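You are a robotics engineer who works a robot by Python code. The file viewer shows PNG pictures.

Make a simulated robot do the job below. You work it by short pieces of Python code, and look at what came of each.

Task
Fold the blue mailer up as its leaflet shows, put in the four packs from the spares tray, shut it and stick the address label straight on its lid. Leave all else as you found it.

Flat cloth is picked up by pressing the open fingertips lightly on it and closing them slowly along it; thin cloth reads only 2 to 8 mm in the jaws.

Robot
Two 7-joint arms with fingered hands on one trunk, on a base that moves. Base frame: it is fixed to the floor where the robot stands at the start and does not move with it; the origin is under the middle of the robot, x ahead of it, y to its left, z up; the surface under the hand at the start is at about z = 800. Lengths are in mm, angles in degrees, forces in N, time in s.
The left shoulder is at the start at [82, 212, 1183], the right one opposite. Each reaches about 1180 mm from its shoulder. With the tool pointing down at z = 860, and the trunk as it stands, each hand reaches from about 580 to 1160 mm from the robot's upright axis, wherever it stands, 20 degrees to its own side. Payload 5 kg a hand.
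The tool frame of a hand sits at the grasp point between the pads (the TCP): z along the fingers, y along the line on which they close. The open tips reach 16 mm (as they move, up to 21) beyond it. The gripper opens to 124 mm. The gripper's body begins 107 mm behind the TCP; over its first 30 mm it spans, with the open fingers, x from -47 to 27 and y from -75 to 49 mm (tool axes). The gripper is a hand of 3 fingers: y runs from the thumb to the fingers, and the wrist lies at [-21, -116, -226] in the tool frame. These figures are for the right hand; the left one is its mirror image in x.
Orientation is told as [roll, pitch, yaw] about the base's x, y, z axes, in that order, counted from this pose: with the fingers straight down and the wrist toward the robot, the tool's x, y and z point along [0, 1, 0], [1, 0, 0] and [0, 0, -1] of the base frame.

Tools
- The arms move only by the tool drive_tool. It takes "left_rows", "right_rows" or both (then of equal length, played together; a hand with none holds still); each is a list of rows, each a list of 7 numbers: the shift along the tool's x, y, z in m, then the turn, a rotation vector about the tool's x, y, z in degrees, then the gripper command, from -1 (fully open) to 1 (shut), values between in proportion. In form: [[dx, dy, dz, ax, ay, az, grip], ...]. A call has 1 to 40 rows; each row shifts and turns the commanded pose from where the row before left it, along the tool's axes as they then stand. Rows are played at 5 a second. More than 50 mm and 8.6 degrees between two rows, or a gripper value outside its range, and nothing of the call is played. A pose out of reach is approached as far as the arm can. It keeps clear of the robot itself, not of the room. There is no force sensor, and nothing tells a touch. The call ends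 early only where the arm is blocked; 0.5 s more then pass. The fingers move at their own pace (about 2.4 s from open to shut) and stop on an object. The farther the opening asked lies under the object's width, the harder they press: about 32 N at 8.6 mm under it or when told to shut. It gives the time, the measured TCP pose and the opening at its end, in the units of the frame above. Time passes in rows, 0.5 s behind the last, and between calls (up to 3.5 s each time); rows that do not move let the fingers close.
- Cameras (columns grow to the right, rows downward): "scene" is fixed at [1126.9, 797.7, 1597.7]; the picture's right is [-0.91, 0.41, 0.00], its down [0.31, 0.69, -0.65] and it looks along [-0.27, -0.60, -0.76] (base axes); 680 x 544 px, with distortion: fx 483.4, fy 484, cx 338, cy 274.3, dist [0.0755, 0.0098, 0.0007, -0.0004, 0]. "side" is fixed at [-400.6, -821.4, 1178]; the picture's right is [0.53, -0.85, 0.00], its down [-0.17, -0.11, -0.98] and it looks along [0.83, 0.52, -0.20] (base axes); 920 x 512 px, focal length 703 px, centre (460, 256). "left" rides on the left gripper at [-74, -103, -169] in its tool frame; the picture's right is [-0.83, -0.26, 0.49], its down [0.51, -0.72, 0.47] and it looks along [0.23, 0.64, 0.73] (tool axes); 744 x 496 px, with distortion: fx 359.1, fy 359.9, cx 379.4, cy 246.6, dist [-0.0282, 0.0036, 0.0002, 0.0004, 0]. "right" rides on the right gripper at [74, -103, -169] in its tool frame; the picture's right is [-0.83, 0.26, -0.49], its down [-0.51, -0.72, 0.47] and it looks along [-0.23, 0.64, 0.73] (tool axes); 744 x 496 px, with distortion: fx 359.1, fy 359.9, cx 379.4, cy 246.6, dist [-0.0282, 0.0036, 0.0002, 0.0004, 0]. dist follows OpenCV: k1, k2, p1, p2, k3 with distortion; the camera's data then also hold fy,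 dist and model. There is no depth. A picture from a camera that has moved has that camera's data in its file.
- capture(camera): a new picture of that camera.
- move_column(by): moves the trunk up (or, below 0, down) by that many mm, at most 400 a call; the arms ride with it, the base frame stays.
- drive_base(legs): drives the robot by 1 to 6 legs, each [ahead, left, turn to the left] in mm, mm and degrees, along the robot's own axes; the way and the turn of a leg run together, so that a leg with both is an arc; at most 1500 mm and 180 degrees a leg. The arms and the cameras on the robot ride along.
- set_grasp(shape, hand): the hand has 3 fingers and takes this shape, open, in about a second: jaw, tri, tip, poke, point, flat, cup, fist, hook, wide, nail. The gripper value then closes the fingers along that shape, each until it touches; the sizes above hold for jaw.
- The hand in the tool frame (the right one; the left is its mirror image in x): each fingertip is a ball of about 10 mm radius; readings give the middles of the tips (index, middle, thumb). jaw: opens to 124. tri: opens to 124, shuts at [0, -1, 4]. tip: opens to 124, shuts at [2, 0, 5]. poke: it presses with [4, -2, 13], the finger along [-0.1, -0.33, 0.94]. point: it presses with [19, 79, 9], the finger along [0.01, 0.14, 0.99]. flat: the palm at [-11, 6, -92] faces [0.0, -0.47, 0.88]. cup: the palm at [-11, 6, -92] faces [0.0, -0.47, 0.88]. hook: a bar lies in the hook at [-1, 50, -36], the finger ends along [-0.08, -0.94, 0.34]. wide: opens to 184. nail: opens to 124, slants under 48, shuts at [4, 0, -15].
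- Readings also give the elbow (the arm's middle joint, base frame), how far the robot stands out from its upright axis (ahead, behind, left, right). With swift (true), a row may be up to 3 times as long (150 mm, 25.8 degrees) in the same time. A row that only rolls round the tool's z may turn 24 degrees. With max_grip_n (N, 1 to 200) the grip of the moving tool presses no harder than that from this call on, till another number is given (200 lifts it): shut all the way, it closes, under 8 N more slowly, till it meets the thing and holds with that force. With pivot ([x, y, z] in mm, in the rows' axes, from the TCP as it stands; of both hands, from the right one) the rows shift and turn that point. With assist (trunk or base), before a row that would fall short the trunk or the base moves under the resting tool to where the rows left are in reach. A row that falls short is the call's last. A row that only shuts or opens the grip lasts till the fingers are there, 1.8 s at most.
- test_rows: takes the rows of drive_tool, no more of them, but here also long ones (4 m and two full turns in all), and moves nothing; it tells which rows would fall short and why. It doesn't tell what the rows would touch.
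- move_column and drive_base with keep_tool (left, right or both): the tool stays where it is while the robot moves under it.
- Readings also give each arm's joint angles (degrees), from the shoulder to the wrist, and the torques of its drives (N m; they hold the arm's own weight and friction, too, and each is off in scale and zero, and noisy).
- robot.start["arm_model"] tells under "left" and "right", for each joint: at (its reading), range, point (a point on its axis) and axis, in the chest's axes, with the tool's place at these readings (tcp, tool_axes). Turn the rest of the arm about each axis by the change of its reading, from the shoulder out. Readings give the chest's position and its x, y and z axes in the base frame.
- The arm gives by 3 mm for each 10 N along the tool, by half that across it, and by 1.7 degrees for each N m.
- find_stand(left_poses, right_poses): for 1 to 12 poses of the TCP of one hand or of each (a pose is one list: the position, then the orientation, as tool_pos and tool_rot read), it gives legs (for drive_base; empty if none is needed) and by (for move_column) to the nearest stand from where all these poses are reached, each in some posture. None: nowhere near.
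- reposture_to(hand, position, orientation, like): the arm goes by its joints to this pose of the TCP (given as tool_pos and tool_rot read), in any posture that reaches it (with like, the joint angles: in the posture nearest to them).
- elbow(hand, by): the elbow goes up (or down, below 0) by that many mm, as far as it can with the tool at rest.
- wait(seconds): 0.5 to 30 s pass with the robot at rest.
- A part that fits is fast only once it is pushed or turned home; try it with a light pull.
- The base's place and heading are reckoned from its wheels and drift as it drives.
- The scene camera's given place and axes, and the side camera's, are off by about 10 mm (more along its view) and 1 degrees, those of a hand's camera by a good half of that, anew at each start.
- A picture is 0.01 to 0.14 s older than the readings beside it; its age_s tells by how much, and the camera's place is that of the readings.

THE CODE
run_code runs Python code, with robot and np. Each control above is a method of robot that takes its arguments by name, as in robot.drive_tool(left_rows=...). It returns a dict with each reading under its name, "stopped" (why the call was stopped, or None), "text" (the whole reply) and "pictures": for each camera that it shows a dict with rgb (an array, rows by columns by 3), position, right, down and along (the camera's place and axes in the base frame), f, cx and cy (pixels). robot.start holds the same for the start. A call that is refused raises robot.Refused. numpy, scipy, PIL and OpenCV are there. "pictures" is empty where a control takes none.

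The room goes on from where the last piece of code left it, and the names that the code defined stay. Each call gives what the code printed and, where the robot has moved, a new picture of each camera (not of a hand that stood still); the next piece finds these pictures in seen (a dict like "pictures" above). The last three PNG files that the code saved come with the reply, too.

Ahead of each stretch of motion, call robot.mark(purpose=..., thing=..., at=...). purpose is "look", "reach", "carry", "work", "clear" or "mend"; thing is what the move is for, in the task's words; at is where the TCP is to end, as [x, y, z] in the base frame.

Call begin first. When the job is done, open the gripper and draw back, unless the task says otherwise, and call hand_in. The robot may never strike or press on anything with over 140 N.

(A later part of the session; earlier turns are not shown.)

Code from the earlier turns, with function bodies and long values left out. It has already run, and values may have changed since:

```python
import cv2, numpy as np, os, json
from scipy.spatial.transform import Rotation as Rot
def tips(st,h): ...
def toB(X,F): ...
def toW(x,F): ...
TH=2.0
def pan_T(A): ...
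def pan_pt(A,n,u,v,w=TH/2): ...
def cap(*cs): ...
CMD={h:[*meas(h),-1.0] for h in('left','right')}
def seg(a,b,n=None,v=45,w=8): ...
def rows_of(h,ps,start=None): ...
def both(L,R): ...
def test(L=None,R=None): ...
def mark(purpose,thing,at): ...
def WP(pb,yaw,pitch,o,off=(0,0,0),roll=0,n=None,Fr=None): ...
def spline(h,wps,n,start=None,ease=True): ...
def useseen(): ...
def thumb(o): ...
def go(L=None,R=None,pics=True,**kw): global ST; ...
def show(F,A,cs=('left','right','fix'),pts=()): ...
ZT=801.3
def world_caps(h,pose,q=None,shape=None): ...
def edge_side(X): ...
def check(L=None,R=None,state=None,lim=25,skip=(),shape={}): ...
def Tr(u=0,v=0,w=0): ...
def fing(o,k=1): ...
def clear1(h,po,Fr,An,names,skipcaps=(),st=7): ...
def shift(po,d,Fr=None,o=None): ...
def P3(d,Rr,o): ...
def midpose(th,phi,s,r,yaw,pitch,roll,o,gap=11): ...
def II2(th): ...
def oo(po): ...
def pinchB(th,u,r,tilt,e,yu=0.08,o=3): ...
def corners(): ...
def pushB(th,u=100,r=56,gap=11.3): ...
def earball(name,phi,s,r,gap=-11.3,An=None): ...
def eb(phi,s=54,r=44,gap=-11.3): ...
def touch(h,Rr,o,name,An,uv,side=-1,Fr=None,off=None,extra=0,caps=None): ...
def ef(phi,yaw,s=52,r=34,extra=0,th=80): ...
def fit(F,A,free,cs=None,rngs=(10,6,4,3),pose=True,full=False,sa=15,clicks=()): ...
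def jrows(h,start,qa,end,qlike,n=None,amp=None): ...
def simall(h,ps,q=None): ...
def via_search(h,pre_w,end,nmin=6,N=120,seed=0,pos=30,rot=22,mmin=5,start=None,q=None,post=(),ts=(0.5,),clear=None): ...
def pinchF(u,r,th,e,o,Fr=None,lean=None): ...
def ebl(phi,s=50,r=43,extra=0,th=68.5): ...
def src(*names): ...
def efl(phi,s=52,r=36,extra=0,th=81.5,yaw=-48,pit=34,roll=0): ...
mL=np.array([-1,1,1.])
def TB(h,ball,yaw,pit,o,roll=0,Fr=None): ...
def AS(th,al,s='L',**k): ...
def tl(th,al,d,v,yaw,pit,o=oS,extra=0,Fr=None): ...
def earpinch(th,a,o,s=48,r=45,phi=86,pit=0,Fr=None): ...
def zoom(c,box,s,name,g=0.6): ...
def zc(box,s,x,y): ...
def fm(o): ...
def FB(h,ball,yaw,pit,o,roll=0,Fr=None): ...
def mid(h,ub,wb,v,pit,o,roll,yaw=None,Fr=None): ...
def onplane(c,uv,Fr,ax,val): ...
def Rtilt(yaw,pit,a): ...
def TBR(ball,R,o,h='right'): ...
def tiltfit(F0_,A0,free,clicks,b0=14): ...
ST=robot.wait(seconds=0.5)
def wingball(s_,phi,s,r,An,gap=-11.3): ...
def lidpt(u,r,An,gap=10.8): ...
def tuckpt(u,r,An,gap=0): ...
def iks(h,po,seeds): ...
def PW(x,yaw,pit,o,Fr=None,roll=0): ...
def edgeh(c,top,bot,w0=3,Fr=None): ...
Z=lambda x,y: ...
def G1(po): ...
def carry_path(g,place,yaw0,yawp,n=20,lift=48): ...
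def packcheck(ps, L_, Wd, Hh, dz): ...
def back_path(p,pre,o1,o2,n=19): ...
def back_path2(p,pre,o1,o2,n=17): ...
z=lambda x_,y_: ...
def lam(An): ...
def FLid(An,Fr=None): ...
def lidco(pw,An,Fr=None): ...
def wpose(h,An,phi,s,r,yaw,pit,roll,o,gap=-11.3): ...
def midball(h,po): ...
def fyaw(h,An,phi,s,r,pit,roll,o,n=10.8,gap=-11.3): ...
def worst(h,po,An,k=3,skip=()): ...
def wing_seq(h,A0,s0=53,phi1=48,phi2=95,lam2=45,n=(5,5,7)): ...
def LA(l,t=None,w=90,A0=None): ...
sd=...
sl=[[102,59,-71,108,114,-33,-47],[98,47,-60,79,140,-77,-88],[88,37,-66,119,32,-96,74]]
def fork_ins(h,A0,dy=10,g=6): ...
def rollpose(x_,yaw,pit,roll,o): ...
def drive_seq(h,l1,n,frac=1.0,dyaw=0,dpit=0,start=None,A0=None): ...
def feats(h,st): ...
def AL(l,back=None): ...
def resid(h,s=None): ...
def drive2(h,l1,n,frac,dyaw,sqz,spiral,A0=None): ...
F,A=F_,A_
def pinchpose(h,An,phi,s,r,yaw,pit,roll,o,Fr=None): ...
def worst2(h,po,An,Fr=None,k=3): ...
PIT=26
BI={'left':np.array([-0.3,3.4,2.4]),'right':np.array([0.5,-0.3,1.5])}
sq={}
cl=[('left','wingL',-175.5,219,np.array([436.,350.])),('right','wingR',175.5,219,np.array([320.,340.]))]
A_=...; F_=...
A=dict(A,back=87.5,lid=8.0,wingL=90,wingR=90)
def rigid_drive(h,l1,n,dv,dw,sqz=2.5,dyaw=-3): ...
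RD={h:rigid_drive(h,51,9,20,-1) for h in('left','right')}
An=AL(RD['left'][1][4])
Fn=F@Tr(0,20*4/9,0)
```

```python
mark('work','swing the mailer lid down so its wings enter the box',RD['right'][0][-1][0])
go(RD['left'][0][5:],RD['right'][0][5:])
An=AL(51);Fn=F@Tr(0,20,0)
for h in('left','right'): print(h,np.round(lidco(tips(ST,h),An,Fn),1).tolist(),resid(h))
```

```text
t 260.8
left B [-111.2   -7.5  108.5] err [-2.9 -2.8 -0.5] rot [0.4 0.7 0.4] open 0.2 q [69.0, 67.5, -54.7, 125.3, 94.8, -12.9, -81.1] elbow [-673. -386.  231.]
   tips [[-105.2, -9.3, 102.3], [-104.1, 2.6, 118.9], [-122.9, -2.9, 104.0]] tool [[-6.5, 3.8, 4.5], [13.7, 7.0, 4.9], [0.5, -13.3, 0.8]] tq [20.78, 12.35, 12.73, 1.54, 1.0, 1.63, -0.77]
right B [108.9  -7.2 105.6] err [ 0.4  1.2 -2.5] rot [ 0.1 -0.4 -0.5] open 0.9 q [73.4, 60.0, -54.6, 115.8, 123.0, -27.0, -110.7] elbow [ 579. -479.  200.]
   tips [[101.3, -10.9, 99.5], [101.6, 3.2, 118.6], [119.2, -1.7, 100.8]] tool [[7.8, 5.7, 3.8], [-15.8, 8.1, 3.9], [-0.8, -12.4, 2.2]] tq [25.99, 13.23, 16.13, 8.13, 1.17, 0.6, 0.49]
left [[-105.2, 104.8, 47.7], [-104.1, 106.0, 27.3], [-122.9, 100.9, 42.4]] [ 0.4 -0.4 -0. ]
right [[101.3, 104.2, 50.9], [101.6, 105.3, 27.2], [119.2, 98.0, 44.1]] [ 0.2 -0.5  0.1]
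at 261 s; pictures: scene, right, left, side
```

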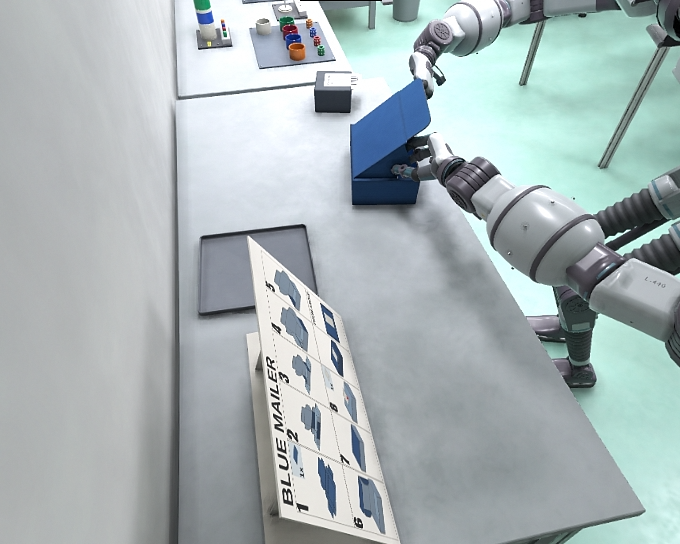

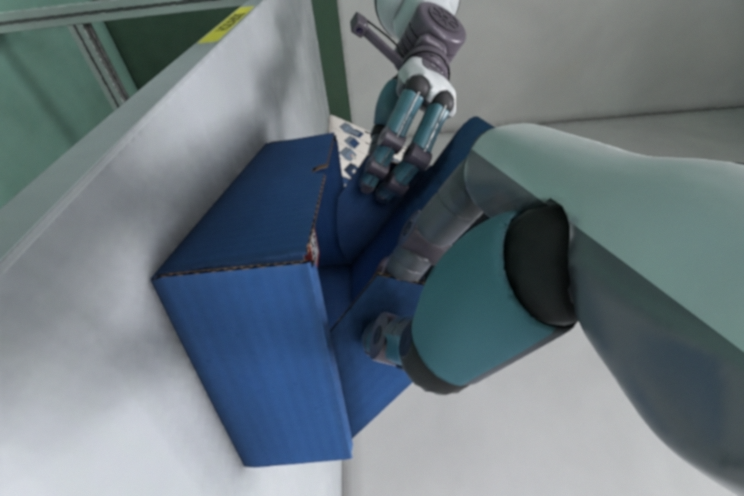

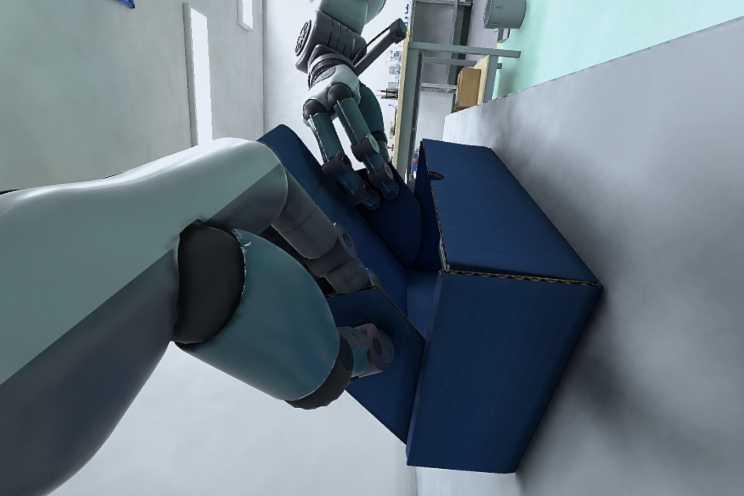

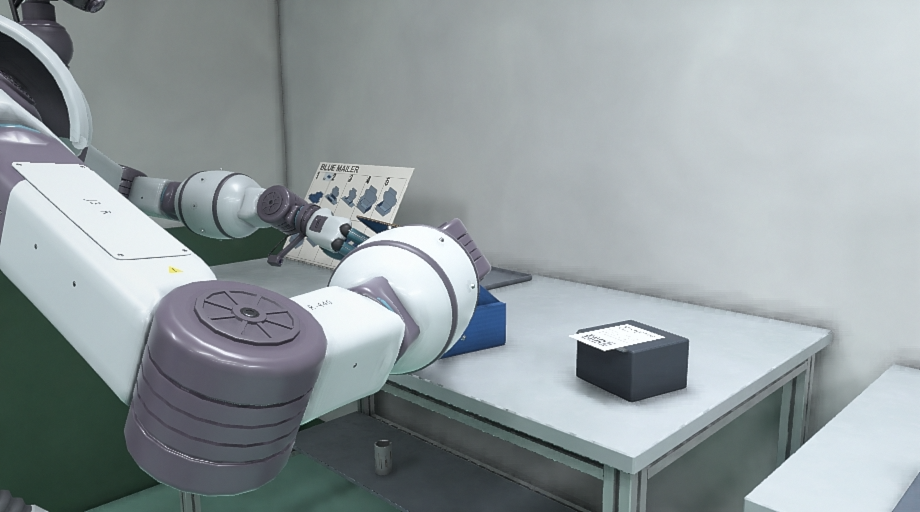

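```python
useseen()
F_,A_=fit(F@Tr(0,20,0),dict(AL(50,86.5),wingL=92,wingR=92),['back','lid','front','tuck'],rngs=(12,8,5,3),sa=5,full=False)
show(F_,A_,cs=('left','fix'))
print(toB(F_[:3,3],F),lam(A_),[round(edge_side(toW([a,b,0],F_))) for a,b in((-122,-79),(122,-79),(122,79),(-122,79))])
F,A=F_,A_
for h in('left','right'): print(h,np.round(lidco(tips(ST,h),A),1).tolist())
for l,t,p in[(39,0,62),(39,25,88),(36,85,100)]:
    An=LA(l,t);po=WP(tuckpt(0,45,An),0,p,0);print(l,t,p,np.round(toB(po[0],F)),iks('right',po,sd))
po=WP(tuckpt(0,110,LA(39,0)),0,62,50);print(np.round(toB(po[0],F)),iks('right',po,sd))
for roll in(-10,10):
    po=WP((-8,100,62),-84,5,60,roll=roll);print('backstop',roll,np.round(F[:3,:3].T@po[1],2).T.tolist(),iks('left',po,sl))
```

```text
fit shift [2.1 1.3 0.2] {'back': (87.8, 85), 'lid': (53.4, 54), 'front': (84.9, 31), 'tuck': (2.3, 43)} n [252, 88, 38, 72] mad 0.41
[ 2.1 21.3  0. ] 51.231078437125916 [104, 54, 208, 259]
left [[-107.4, 105.4, 47.6], [-106.3, 106.5, 27.2], [-125.1, 101.4, 42.2]]
right [[99.1, 105.4, 51.3], [99.4, 106.3, 27.6], [117.0, 99.1, 44.5]]
39 0 62 [ -0. -44. 228.] [(7, [64.0, 29.0, -56.0, 137.0, -39.0, -73.0, 61.0]), (7, [62.0, 28.0, -54.0, 137.0, 141.0, 71.0, -121.0])]
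39 25 88 [ -0. -56. 213.] [(17, [50.0, 29.0, -55.0, 127.0, 96.0, 55.0, -92.0]), (17, [44.0, 25.0, -48.0, 127.0, 93.0, 48.0, -92.0])]
36 85 100 [  0. -48. 175.] [(29, [51.0, 29.0, -58.0, 115.0, 73.0, 60.0, -71.0]), (29, [46.0, 26.0, -53.0, 115.0, 69.0, 55.0, -69.0])]
[  0. -85. 279.] [(0, [69.0, 29.0, -58.0, 144.0, -35.0, -82.0, 57.0]), (0, [43.0, 5.0, -35.0, 144.0, -32.0, -61.0, 24.0])]
backstop -10 [[-0.1, 0.98, -0.17], [0.99, 0.12, 0.09], [0.1, -0.16, -0.98]] [(50, [109.0, 35.0, -83.0, 78.0, 114.0, -59.0, -41.0]), (50, [108.0, 35.0, -83.0, 78.0, 114.0, -60.0, -41.0])]
backstop 10 [[-0.1, 0.98, 0.17], [0.99, 0.09, 0.09], [0.07, 0.18, -0.98]] [(52, [110.0, 40.0, -87.0, 92.0, 95.0, -45.0, -35.0]), (52, [110.0, 40.0, -87.0, 92.0, 95.0, -45.0, -35.0])]
at 261 s; pictures: a.png, b.png
```

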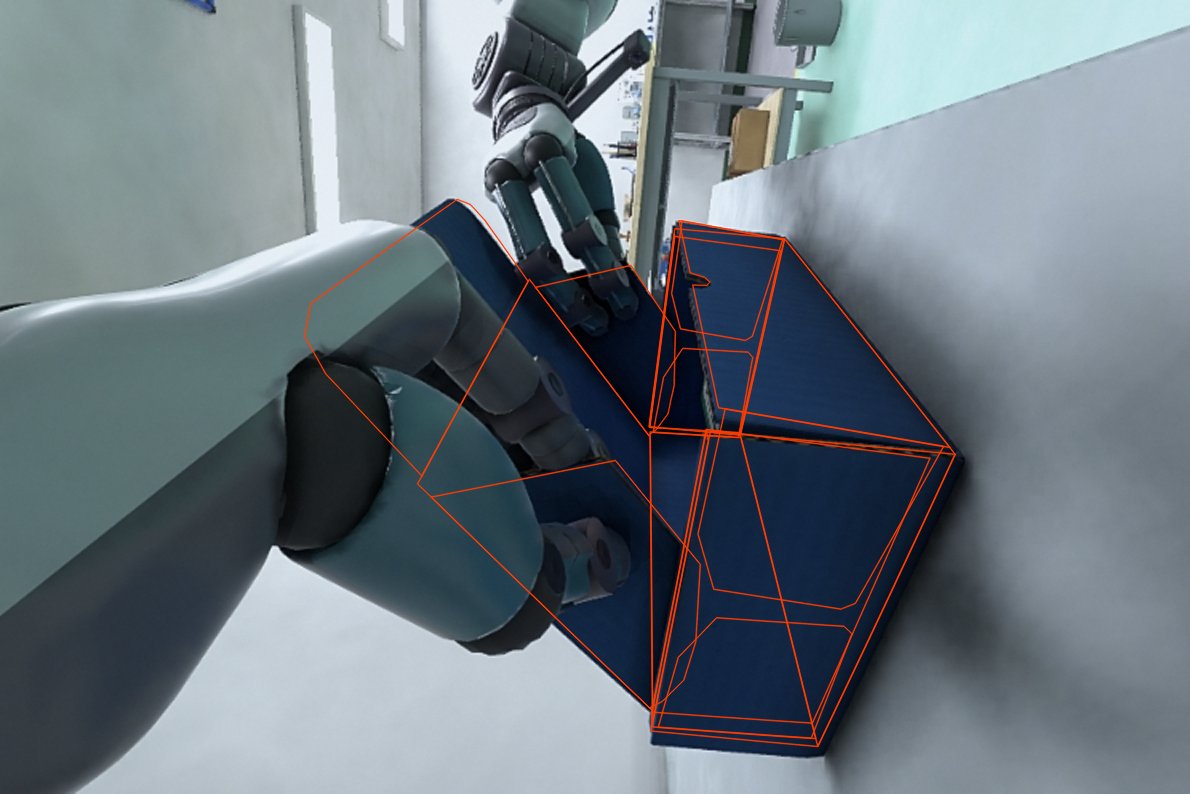

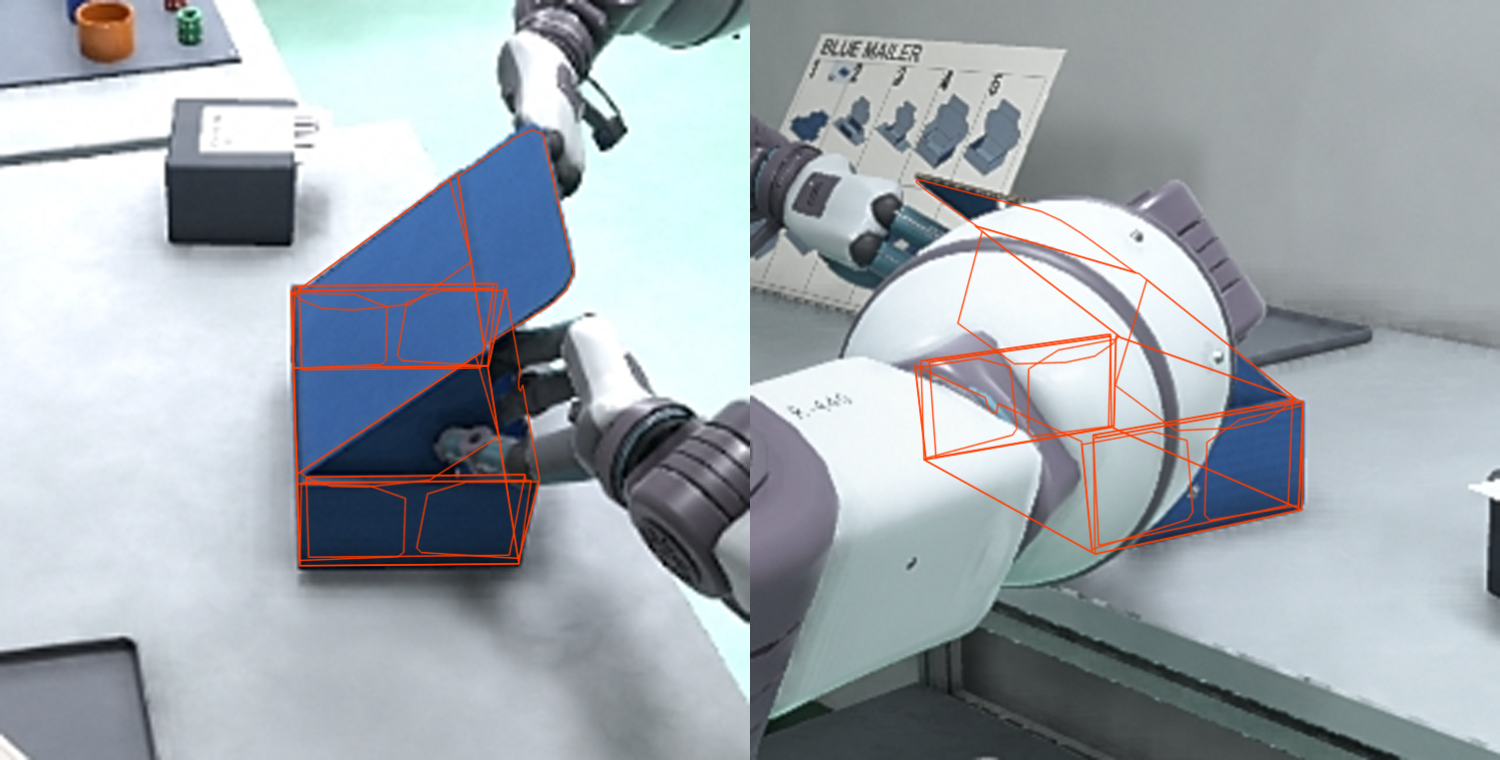

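```python
F=F@Tr(-2.5,0,0);FLd=FLid(A)
def backstop(gap,Fr=None,back=85,o=60):
    Fr=F if Fr is None else Fr;w=57;vb=79+TH/2+(w-1.3)*np.tan(np.radians(90-back))+10.5+gap
    return TB('left',(-42,vb,w-2),-84.3,5,o,roll=-9,Fr=Fr)
bs=backstop(14);print(np.round(toB(np.array([bs[0]+bs[1]@(fing(60,k)*mL) for k in(0,1)]+[bs[0]+bs[1]@(thumb(60)*mL)]),F),1))
paths={}
for h in('left','right'):
    c=tuple(CMD[h]);sg=1 if h=='right' else -1;c0=shift(c,(0,0,0),o=30)
    Ld=lambda u_,r_,n_,o:shift(c,(sg*u_,-n_,r_),Fr=FLd,o=o)
    W=[Ld(5,28,9,30),Ld(32,52,17,32)]
    if h=='left':
        W+=[WP((-205,-35,150),-88,20,42,roll=25),WP((-185,95,150),-88,12,56,roll=4),WP((-85,140,112),-86,7,60,roll=-6),bs]
        paths[h]=[c0]+spline(h,W,20,start=c0)
    else:
        endR=WP(tuckpt(175,45,LA(39,0)),12,60,50)
        rs=via_search(h,W+[Ld(70,62,15,38)],endR,nmin=18,N=60,start=c0,pos=25,rot=18);paths[h]=[c0]+rs[0]
    print(h,len(paths[h]))
for l in(51,40,28):
    print('lid',l);check(paths['left'][3:],paths['right'][3:],(F,LA(l,2,88)),lim=40,skip=('packs',))
print(np.round(simall('right',paths['right'])[4]).tolist())
```

```text
[[ 38.8 110.6  63. ]
 [ 36.4 134.7  59.2]
 [-42.  109.4  55. ]]
left 21
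[(np.float64(18.5), 18, [60.0, 64.0, -44.0, 138.0, 155.0, 43.0, -96.0], 6, 6), (np.float64(18.7), 18, [64.0, 66.0, -49.0, 138.0, 153.0, 44.0, -92.0], 6, 8), (np.float64(18.7), 18, [67.0, 67.0, -53.0, 138.0, 152.0, 45.0, -90.0], 6, 8)]
right 19
lid 51
  joints {'left': (12, 0, array([ 63.,  75., -50., 132., 107., -10., -91.])), 'right': (6, 17, array([ 60.,  64., -44., 138., 155.,  43., -96.]))} {'left': array([ 99.,  31., -66.,  75., 102., -69., -40.]), 'right': array([ 60.,  64., -44., 138., 155.,  43., -96.])}
lid 40
  joints {'left': (12, 0, array([ 63.,  75., -50., 132., 107., -10., -91.])), 'right': (6, 17, array([ 60.,  64., -44., 138., 155.,  43., -96.]))} {'left': array([ 99.,  31., -66.,  75., 102., -69., -40.]), 'right': array([ 60.,  64., -44., 138., 155.,  43., -96.])}
lid 28
  joints {'left': (12, 0, array([ 63.,  75., -50., 132., 107., -10., -91.])), 'right': (6, 17, array([ 60.,  64., -44., 138., 155.,  43., -96.]))} {'left': array([ 99.,  31., -66.,  75., 102., -69., -40.]), 'right': array([ 60.,  64., -44., 138., 155.,  43., -96.])}
[[73.0, 60.0, -54.0, 116.0, 124.0, -28.0, -111.0], [72.0, 62.0, -54.0, 119.0, 124.0, -27.0, -111.0], [70.0, 65.0, -52.0, 121.0, 126.0, -26.0, -112.0], [67.0, 68.0, -48.0, 122.0, 131.0, -28.0, -116.0], [63.0, 71.0, -44.0, 121.0, 137.0, -31.0, -121.0], [62.0, 72.0, -43.0, 122.0, 139.0, -28.0, -120.0], [61.0, 72.0, -42.0, 122.0, 142.0, -24.0, -118.0], [61.0, 72.0, -42.0, 123.0, 144.0, -19.0, -114.0], [61.0, 72.0, -43.0, 125.0, 145.0, -14.0, -111.0], [62.0, 73.0, -45.0, 126.0, 146.0, -9.0, -107.0], [65.0, 73.0, -48.0, 127.0, 147.0, -3.0, -103.0], [66.0, 73.0, -49.0, 129.0, 149.0, 3.0, -100.0], [63.0, 72.0, -47.0, 130.0, 150.0, 10.0, -99.0], [61.0, 71.0, -45.0, 132.0, 151.0, 16.0, -98.0], [60.0, 70.0, -45.0, 134.0, 152.0, 22.0, -97.0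], [60.0, 68.0, -44.0, 135.0, 153.0, 28.0, -96.0], [60.0, 67.0, -44.0, 136.0, 154.0, 34.0, -96.0], [60.0, 65.0, -44.0, 137.0, 154.0, 39.0, -96.0], [60.0, 64.0, -44.0, 138.0, 155.0, 43.0, -96.0]]
at 261 s; pictures: none, as the robot has not moved
```

```python
Lp,Rp=paths['left'],paths['right']
r=robot.test_rows(left_rows=rows_of('left',both(Lp,Rp)[0]),right_rows=rows_of('right',both(Lp,Rp)[1]));print(r['text'][:400])
if 'every row is in reach' in r['text']:
    mark('reach','tuck flap of the mailer lid (left hand behind the box as a stop)',Rp[-1][0])
    go(Lp,Rp)
```

```text
every row is in reach
left fingertips at the last pose, as now bent (base frame): [[675.0, -176.0, 861.0], [693.0, -186.0, 857.0], [688.0, -162.0, 860.0]]
right fingertips at the last pose, as now bent (base frame): [[478.0, -263.0, 1033.0], [473.0, -286.0, 1035.0], [465.0, -269.0, 1019.0]]
t 267.2
left B [ -1.  111.4  62.4] err [ 0.6 -3.7 -0.3] rot [ 0.2 -0.1 -0.3] open 59.5 q [98.9, 31.2, -66.2, 75.9, 101.7, -68.3, -39.7] elbow [-434. -175.  233.]
   tips [[39.6, 106.3, 62.8], [37.8, 130.7, 58.1], [-41.4, 107.7, 55.8]] tool [[-8.9, 39.7, 4.6], [16.0, 40.1, 5.5], [1.1, -41.0, 2.8]] tq [43.83, -2.19, 15.15, 1.52, 1.69, 1.07, -0.9]
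right B [175.6 -43.9 228.1] err [ 0.6 -0.1 -0.4] rot [-0.1 -0.   0.1] open 46.6 q [66.1, 66.7, -51.8, 138.0, 151.8, 44.5, -89.7] elbow [ 599. -557.  219.]
   tips [[163.6, -24.9, 254.8], [186.8, -20.0, 255.3], [178.6, -57.4, 196.0]] tool [[7.7, 33.7, 4.8], [-16.0, 34.1, 4.5], [-0.2, -34.7, 4.1]] tq [20.27, 16.74, 15.01, 7.79, -1.11, 0.0, 0.37]
at 267 s; pictures: scene, right, left, side
```

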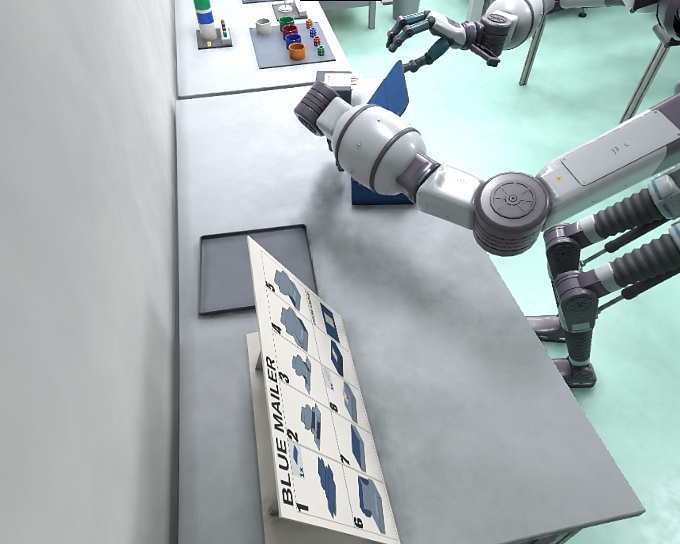

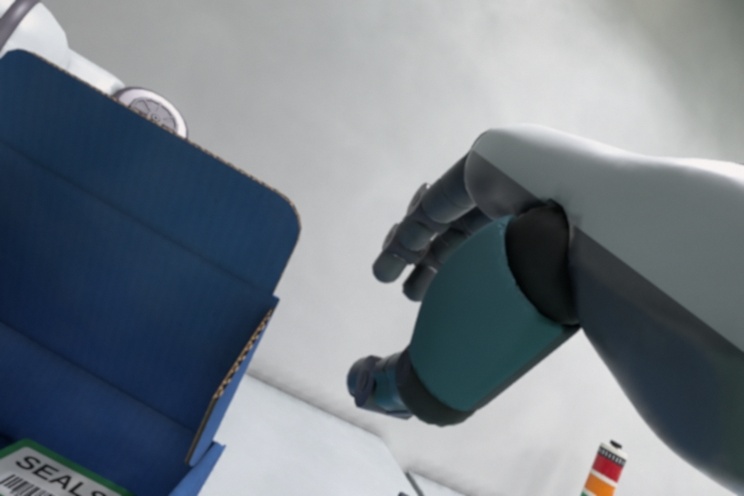

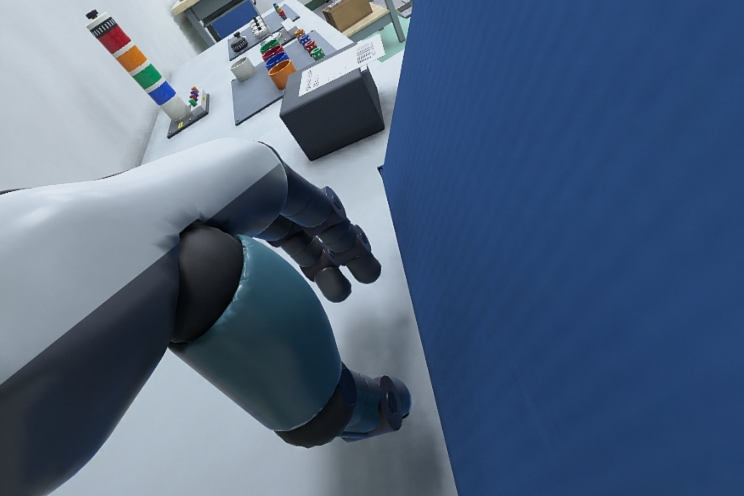

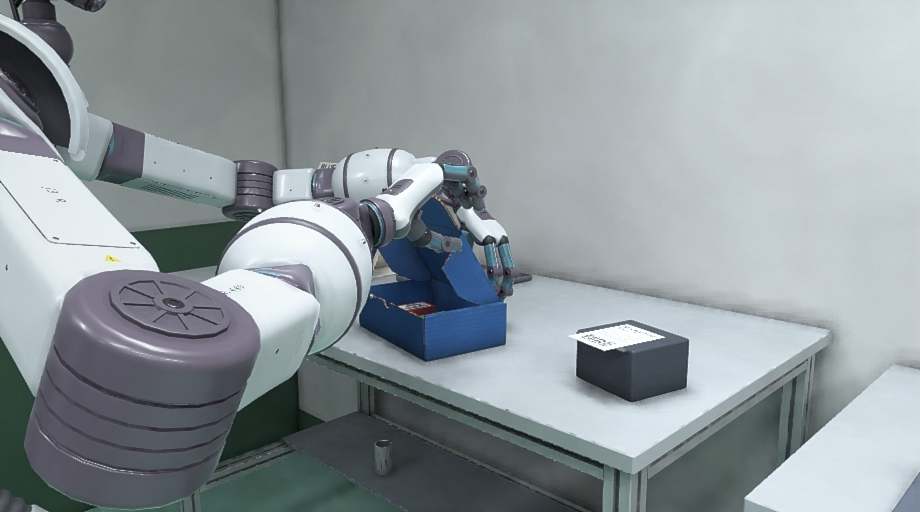

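```python
useseen()
cl=[('right','lid',111.5,306,np.array([278.,298.]))]
F_,A_=fit(F,LA(33,2,86),['back','lid','front','tuck','wingL','wingR'],rngs=(14,8,5,3),sa=6,full=False,clicks=cl)
show(F_,A_,cs=('left','right','fix'))
print(toB(F_[:3,3],F),lam(A_))
for h in('left','right'): print(h,np.round(toB(tips(ST,h),F_),1).tolist())
```

```text
fit shift [-0.2  1.7  0.2] {'back': (90.9, 48), 'lid': (30.6, 72), 'front': (94.3, 26), 'tuck': (1.8, 49), 'wingL': (90.6, 6), 'wingR': (86.0, 41)} n [95, 173, 77, 58] mad 0.3
[-0.2  1.7  0. ] 31.53278921890191
left [[40.1, 104.4, 62.8], [38.3, 128.9, 58.1], [-41.0, 106.1, 55.8]]
right [[163.7, -27.1, 254.8], [186.9, -22.2, 255.3], [178.6, -59.6, 196.0]]
at 267 s; pictures: a.png, b.png, c.png
```

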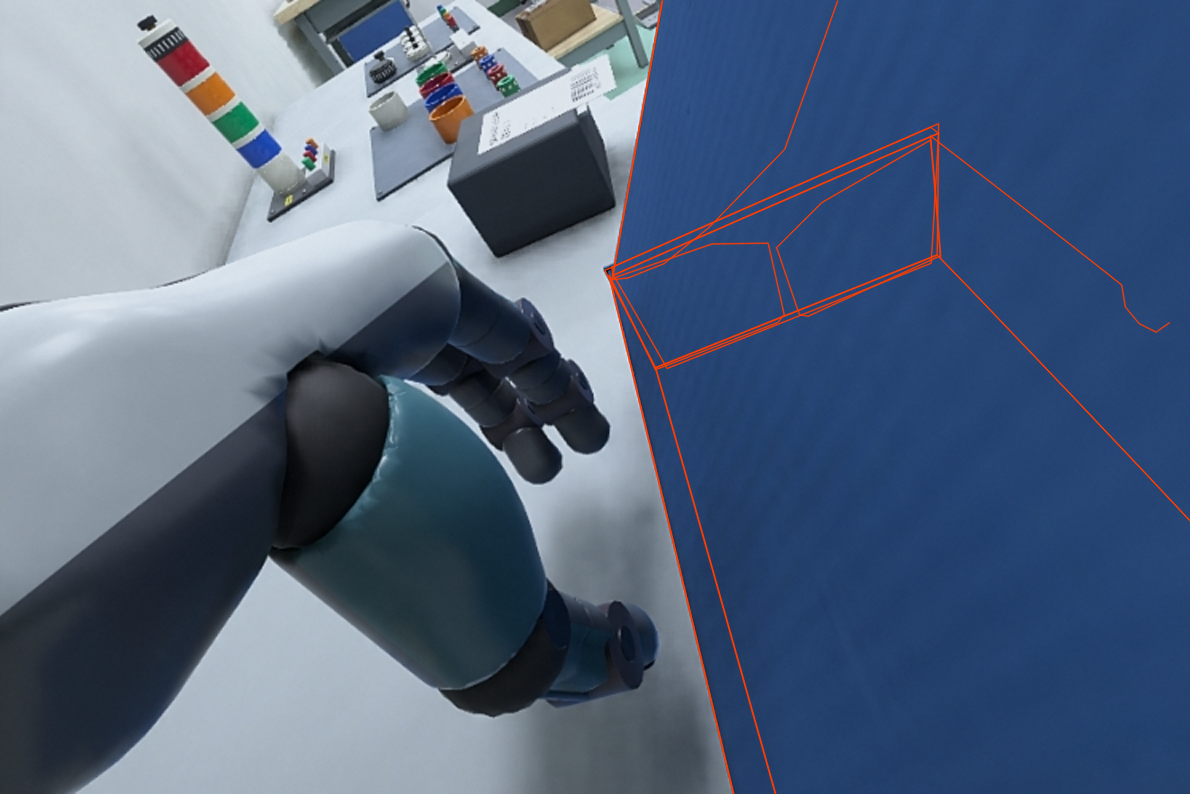

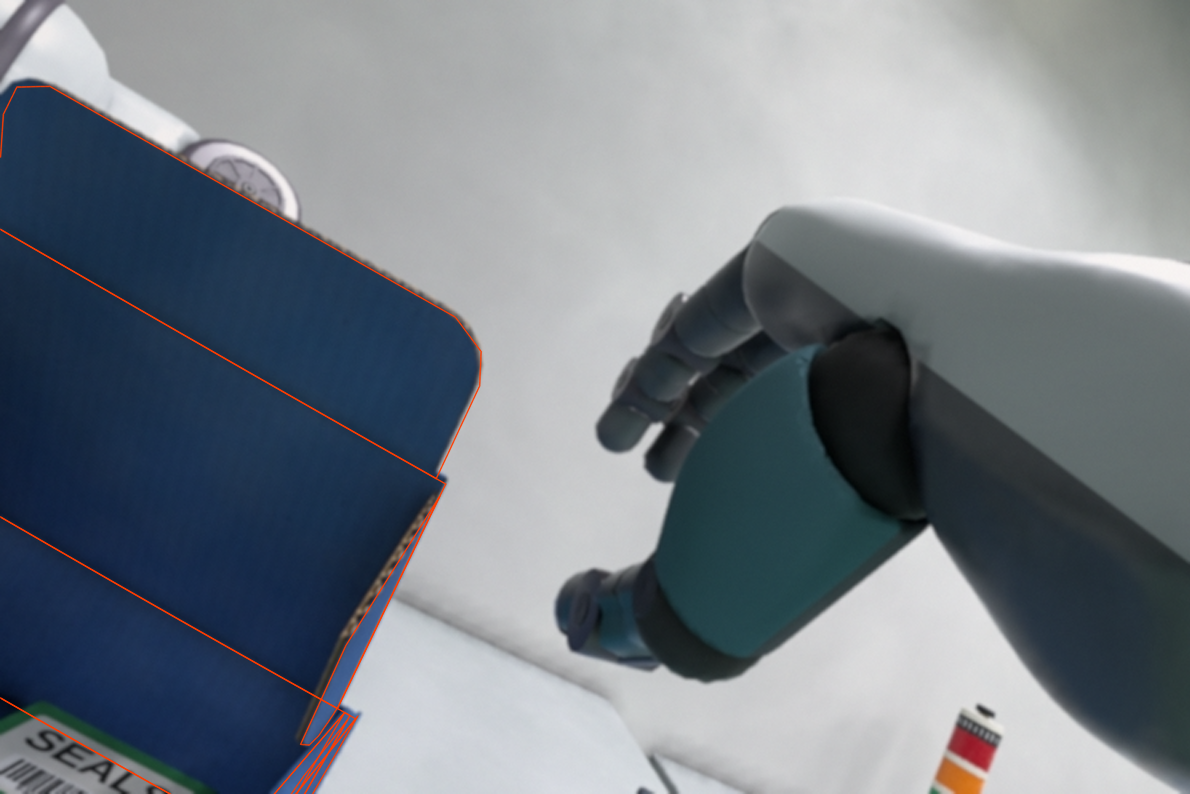

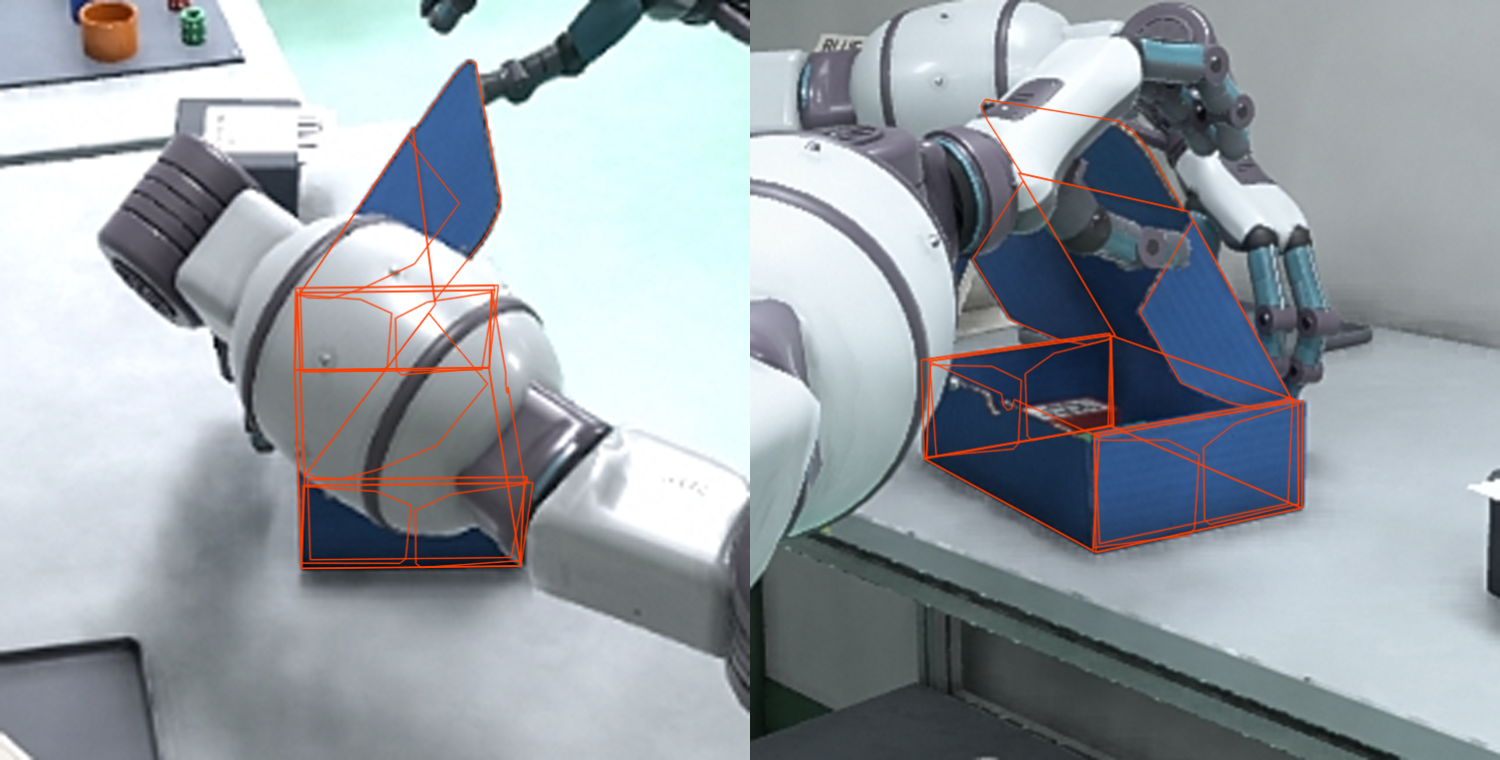

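```python
F_,A_=fit(F,dict(LA(31.5,2,87),back=87.5,lid=34,front=86),['lid','tuck','wingR'],rngs=(6,4,3),sa=4,full=False,clicks=cl)
F,A=F_,A_;print(lam(A),np.round(pan_pt(A,'lid',0,151.5),1))
print('left tips',np.round(toB(tips(ST,'left'),F),1).tolist())
print('hinge by left cam',[np.round(onplane('left',np.array(p),F,2,74.5),1).tolist() for p in((383.5,178.),(420,336),(457,494))])
def tpinch(l,phi,pit,d=45,u=5,o=0,yaw=0):
    return WP(tuckpt(u,d,LA(l,phi,88)),yaw,pit,o,off=(0,-0.8,4.4))
l0=lam(A);p0=tpinch(l0,2,59,o=46)
Rin=spline('right',[tpinch(l0,2,59.5,u=150,o=46,yaw=9),tpinch(l0,2,59,u=90,o=46,yaw=4),p0],7)
TF=[(2,59),(8,66),(15,73),(22,80),(30,86),(40,91),(51,95),(62,97.5),(73,99),(82,99.5),(87,99.5)]
Rf=[G1(tpinch(l0,ph,pt)) for ph,pt in TF]
q,e,m,dq,Q=simall('right',Rin+Rf);print(np.round(Q).tolist(),e,m,dq)
print([worst('right',po,A,1)[0] for po in Rin])
check(None,Rin+Rf,None,lim=50,skip=('packs',))
print([clear1('right',Rf[-1],F,LA(l0,87,88),['front','wingR','wingL','lid','spineL']).items().__class__,sorted([(round(v),k) for k,v in clear1('right',Rf[-1],F,LA(l0,87,88),['front','wingR','wingL','lid','spineL']).items()])[:4]])
test(None,Rin+Rf)
```

```text
fit shift [-0.9 -0.7 -0.8] {'lid': (34.1, 61), 'tuck': (1.7, 54), 'wingR': (87.0, 41)} n [95, 162, 50, 61] mad 0.45
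31.582579503282673 [ 0.  82.2 73.4]
left tips [[39.2, 107.5, 62.8], [37.0, 131.9, 58.1], [-41.9, 107.9, 55.8]]
hinge by left cam [[107.6, 80.4, 74.5], [-23.6, 79.5, 74.5], [-89.1, 78.9, 74.5]]
[[70.0, 63.0, -53.0, 138.0, 156.0, 50.0, -95.0], [72.0, 58.0, -55.0, 139.0, 158.0, 56.0, -100.0], [73.0, 52.0, -57.0, 139.0, 157.0, 63.0, -104.0], [74.0, 46.0, -59.0, 139.0, 155.0, 70.0, -108.0], [75.0, 40.0, -61.0, 138.0, 153.0, 74.0, -111.0], [75.0, 36.0, -62.0, 137.0, 151.0, 78.0, -113.0], [76.0, 32.0, -63.0, 136.0, 149.0, 81.0, -114.0], [76.0, 32.0, -63.0, 136.0, 149.0, 81.0, -114.0], [73.0, 33.0, -66.0, 135.0, 138.0, 77.0, -110.0], [71.0, 34.0, -68.0, 133.0, 127.0, 73.0, -104.0], [69.0, 35.0, -69.0, 131.0, 116.0, 71.0, -98.0], [67.0, 35.0, -70.0, 128.0, 106.0, 70.0, -92.0], [66.0, 35.0, -72.0, 125.0, 98.0, 70.0, -87.0], [66.0, 35.0, -73.0, 122.0, 91.0, 71.0, -82.0], [66.0, 34.0, -74.0, 119.0, 87.0, 73.0, -79.0], [66.0, 34.0, -74.0, 118.0, 85.0, 73.0, -77.0], [66.0, 34.0, -75.0, 116.0, 84.0, 74.0, -76.0], [65.0, 34.0, -75.0, 116.0, 84.0, 74.0, -76.0]] 0.14338080453236576 4.923216309102287 11.354824741808372
[('idx', 2, 'tuck', np.float64(39.3)), ('idx', 2, 'tuck', np.float64(28.3)), ('thb', 8, 'tuck', np.float64(18.8)), ('idx', 2, 'tuck', np.float64(18.6)), ('idx', 2, 'tuck', np.float64(18.9)), ('idx', 2, 'tuck', np.float64(19.1)), ('idx', 2, 'tuck', np.float64(19.1))]
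  near ('right', 'cam', 'table') 32.7 row 17
  joints {'right': (5, 2, array([  73.,   52.,  -57.,  139.,  157.,   63., -104.]))} {'left': array([ 99.,  31., -66.,  76., 102., -68., -40.]), 'right': array([ 65.,  34., -75., 116.,  84.,  74., -76.])}
[<class 'dict_items'>, [(30, ('cam', 12, 'table')), (32, ('idx', 2, 'lid')), (32, ('mid', 5, 'lid')), (38, ('thb', 8, 'lid'))]]
18 rows: every row is in reach
right fingertips at the last pose, as now bent (base frame): [[544.0, -106.0, 1020.0], [534.0, -127.0, 1020.0], [550.0, -117.0, 951.0]]
at 267 s; pictures: scene, side
```

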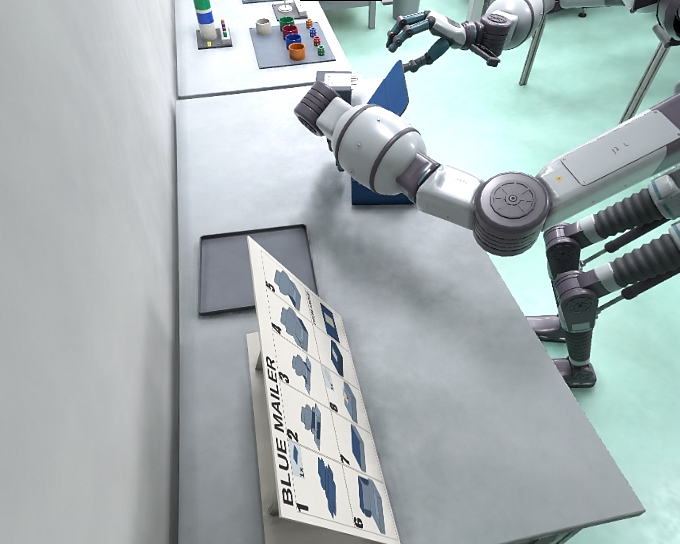

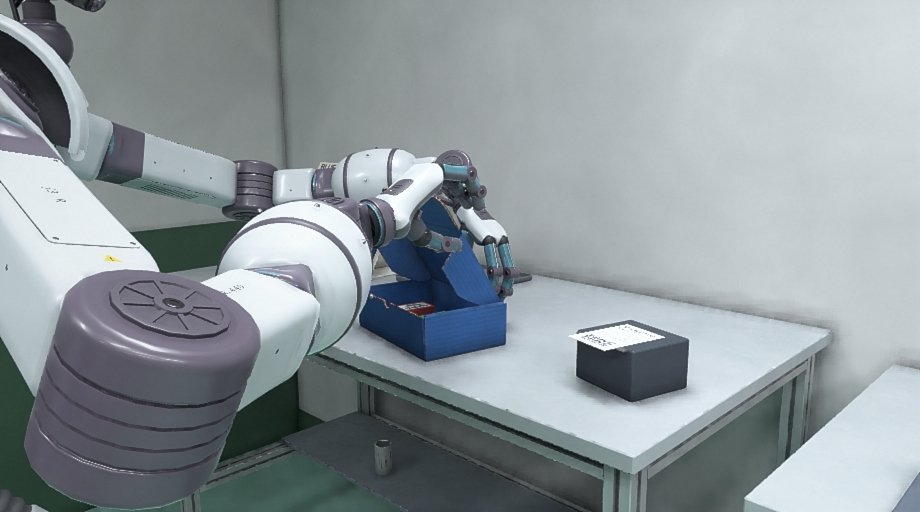

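```python
for nm,a,b,r in world_caps('right',Rf[-1],Q[-1])[9:]:
    print(nm,[ (round(-edge_side(x_)-r),round(x_[2]-ZT)) for x_ in(a,b)])
cL=tuple(CMD['left']);Lb=seg(cL,shift(cL,(0,-16,0)),3)
mark('reach','tuck flap of the mailer lid (left hand behind the box as a stop)',Rin[-1][0])
go(Lb,Rin)
print('left',np.round(toB(tips(ST,'left'),F),1).tolist(),'right',np.round(lidco(tips(ST,'right'),A),1).tolist())
```

```text
palm [(-8, 96), (-28, 196)]
palm [(-3, 96), (-23, 196)]
flange [(0, 86), (19, 64)]
cam [(-6, 55), (5, 42)]
cam [(14, 54), (40, 72)]
wrist [(20, 32), (20, 32)]
fore [(96, 36), (126, 38)]
fore [(142, 38), (294, 44)]
t 269.1
left B [-0.  95.1 61.3] err [ 2.2 -4.7 -1.4] rot [ 0.1  0.2 -0.5] open 60.5 q [98.1, 32.7, -66.1, 79.5, 101.0, -67.6, -37.8] elbow [-445. -187.  232.]
   tips [[40.6, 90.3, 61.5], [38.5, 114.7, 56.8], [-40.5, 91.0, 54.9]] tool [[-8.9, 39.7, 4.6], [16.0, 40.1, 5.5], [1.1, -41.0, 2.8]] tq [41.74, -2.21, 14.85, 1.48, 1.86, 1.05, -0.73]
right B [  5.8 -27.6 245.1] err [ 0.8 -0.6 -0.4] rot [-0.1  0.3  0.1] open 45.0 q [75.2, 32.2, -63.0, 136.4, 149.0, 80.6, -114.2] elbow [ 425. -363.   90.]
   tips [[-1.4, -6.7, 269.5], [21.9, -6.6, 271.0], [6.1, -42.3, 213.2]] tool [[7.3, 31.7, 5.3], [-16.0, 33.1, 4.6], [-0.4, -34.9, 3.9]] tq [27.29, 3.36, 13.3, 9.92, -1.53, -0.95, 0.42]
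left [[40.6, 90.3, 61.5], [38.5, 114.7, 56.8], [-40.5, 91.0, 54.9]] right [[-1.4, 213.6, -27.0], [21.9, 214.8, -27.9], [6.1, 184.3, 32.9]]
at 269 s; pictures: scene, right, left, side
```

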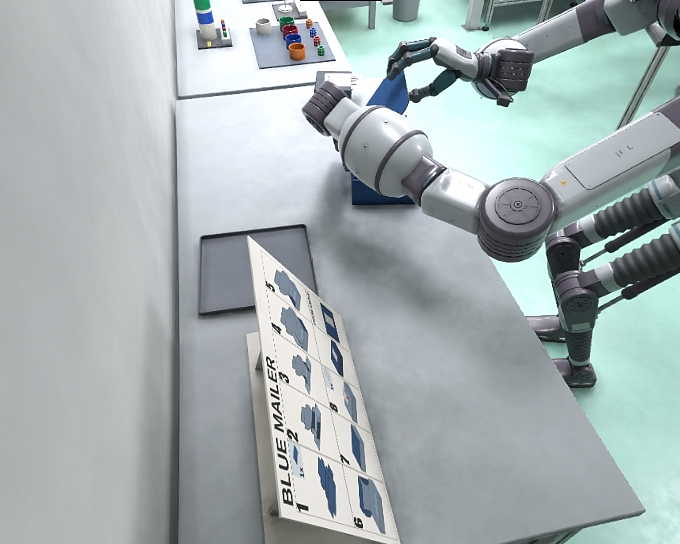

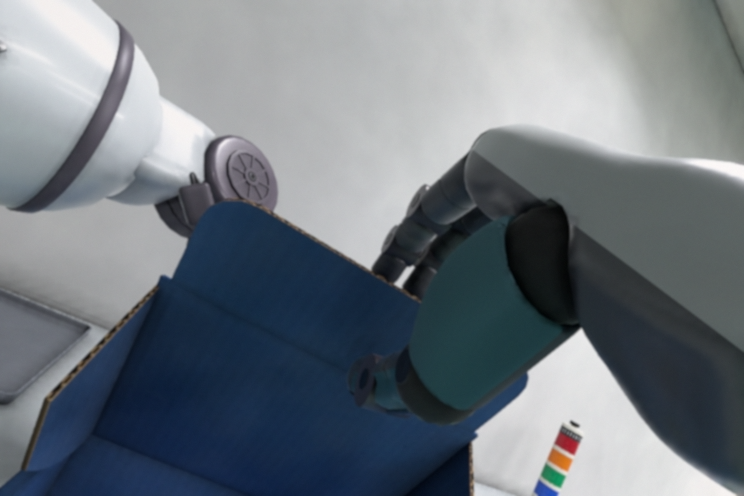

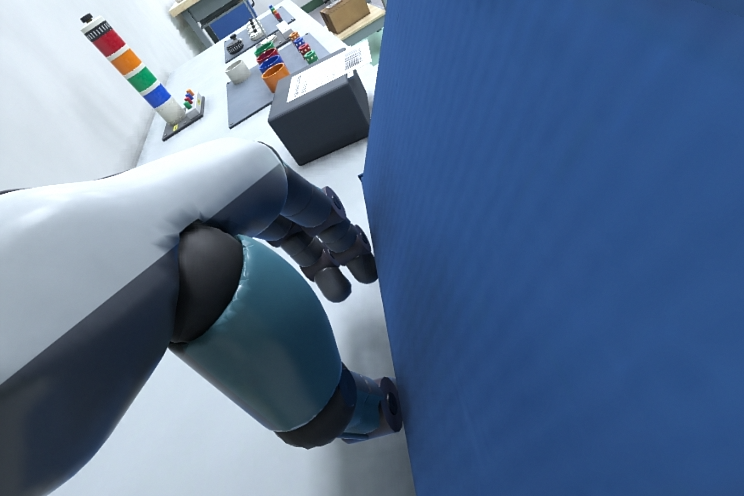

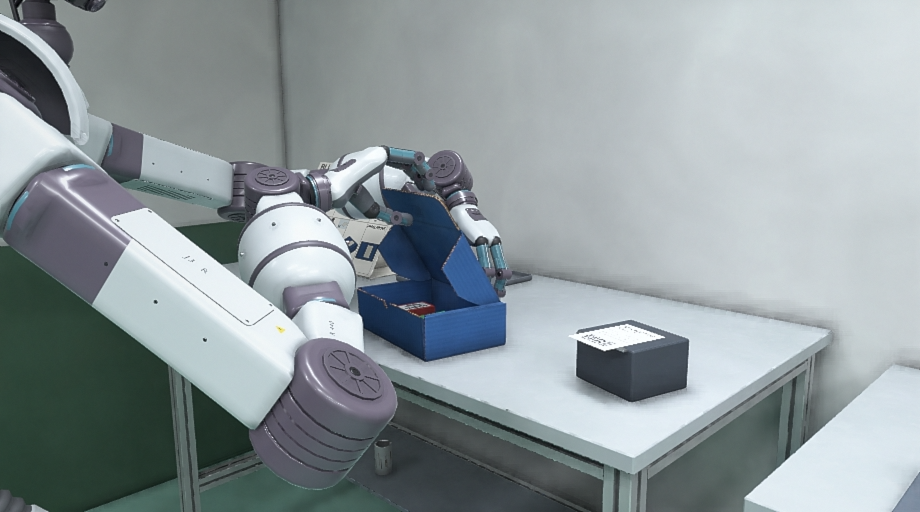

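```python
mark('work','fold in the tuck flap of the mailer lid',Rf[5][0])
go(None,Rf[:6])
print('right',np.round(lidco(tips(ST,'right'),A),1).tolist(),resid('right'),resid('left'))
```

```text
t 272.0
left B [-0.4 95.4 61.3] err [ 1.8 -4.4 -1.4] rot [ 0.1  0.1 -0.5] open 60.4 q [98.2, 32.7, -66.1, 79.5, 101.0, -67.6, -37.8] elbow [-439. -187.  228.]
   tips [[40.3, 90.6, 61.5], [38.2, 115.0, 56.8], [-40.8, 91.3, 54.9]] tool [[-8.9, 39.7, 4.6], [16.0, 40.1, 5.5], [1.1, -41.0, 2.8]] tq [41.7, -2.57, 15.2, 2.22, 2.22, 0.96, -0.83]
right B [  4.4 -47.  220.9] err [-0.6 -1.2  0.9] rot [-0.2  0.3  0.1] open 0.0 q [66.9, 34.9, -72.2, 125.1, 98.3, 70.9, -87.0] elbow [ 441. -423.   52.]
   tips [[-4.3, -41.8, 225.1], [20.9, -43.5, 226.2], [4.5, -43.3, 206.9]] tool [[8.7, 4.1, 5.3], [-16.4, 5.3, 3.6], [-0.1, -14.0, 3.5]] tq [24.96, 3.72, 12.3, 11.38, -0.87, -0.14, 0.25]
right [[-4.3, 194.1, 26.2], [20.9, 195.9, 27.0], [4.5, 179.5, 37.0]] [-0.1 -0.4 -0.1] [ 0.7 -0.1  0.1]
at 272 s; pictures: scene, right, side
```

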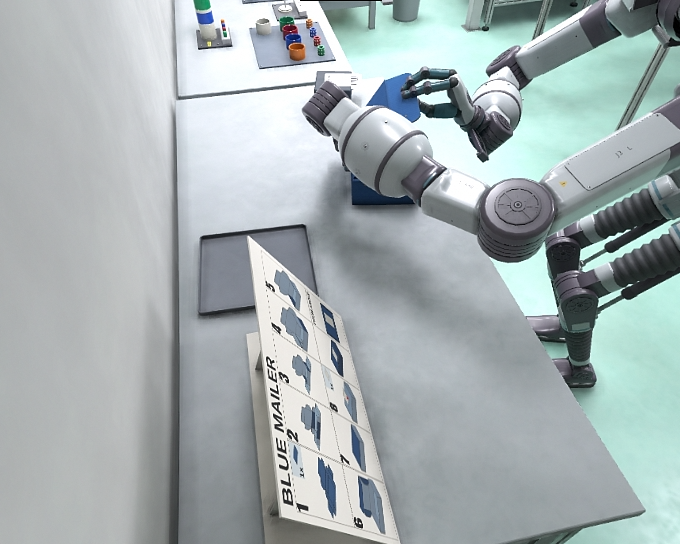

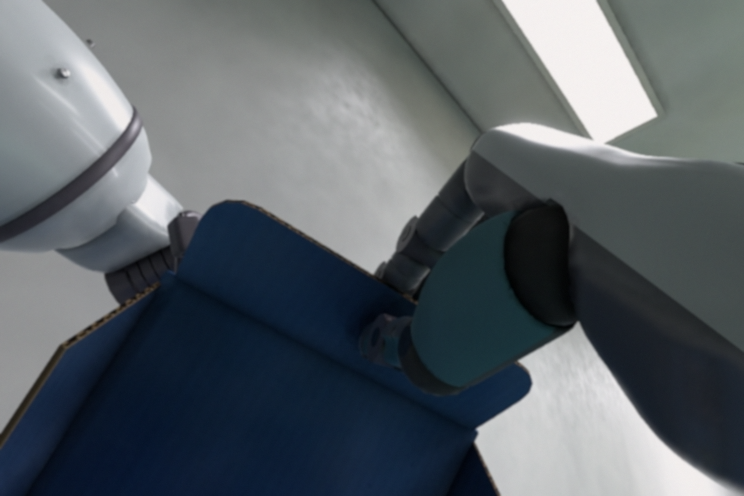

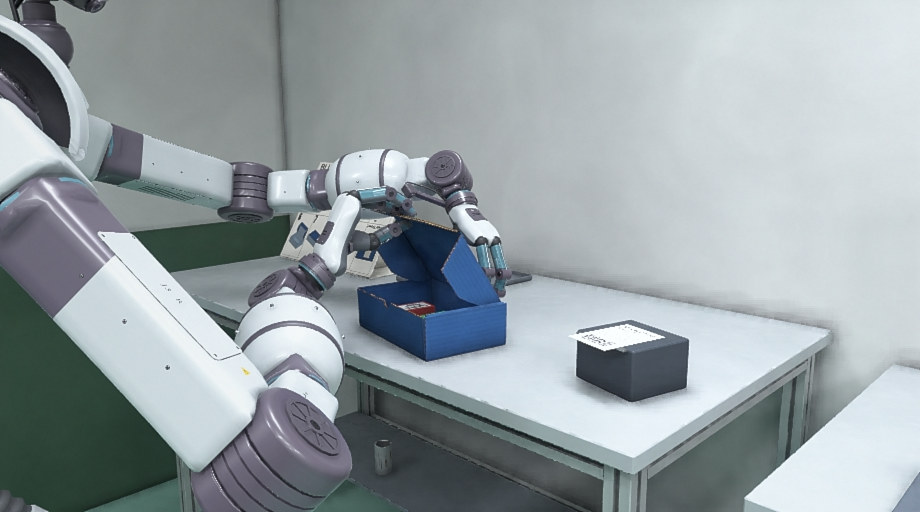

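```python
useseen();cap('left')
cl=[('right','lid',111.5,306,np.array([477.,431.])),('right','lid',-111.5,306,np.array([161.,276.]))]
F_,A_=fit(F,dict(A,tuck=40,lid=35),['back','lid','tuck','wingR','wingL'],rngs=(12,8,5,3),sa=6,full=False,clicks=cl)
show(F_,A_,cs=('right','fix'))
print(toB(F_[:3,3],F),lam(A_))
def tuckco(pw,An,Fr=None):
    Fr=F if Fr is None else Fr;q_=toB(pw,Fr@pan_T(An)['tuck']);return np.array([q_[...,0],q_[...,1]-306,q_[...,2]-TH/2]).T
print(np.round(tuckco(tips(ST,'right'),A_,F_),1).tolist())
```

```text
fit shift [3.2 2.2 1. ] {'back': (90.1, 49), 'lid': (33.4, 65), 'tuck': (40.3, 30), 'wingR': (87.0, 29), 'wingL': (90.5, 6)} n [90, 248, 49, 2] mad 0.32
[3.2 2.2 0. ] 33.52570054215566
[[-8.2, 42.3, -11.5], [16.8, 44.6, -11.9], [0.5, 38.8, 6.5]]
at 272 s; pictures: a.png, b.png
```

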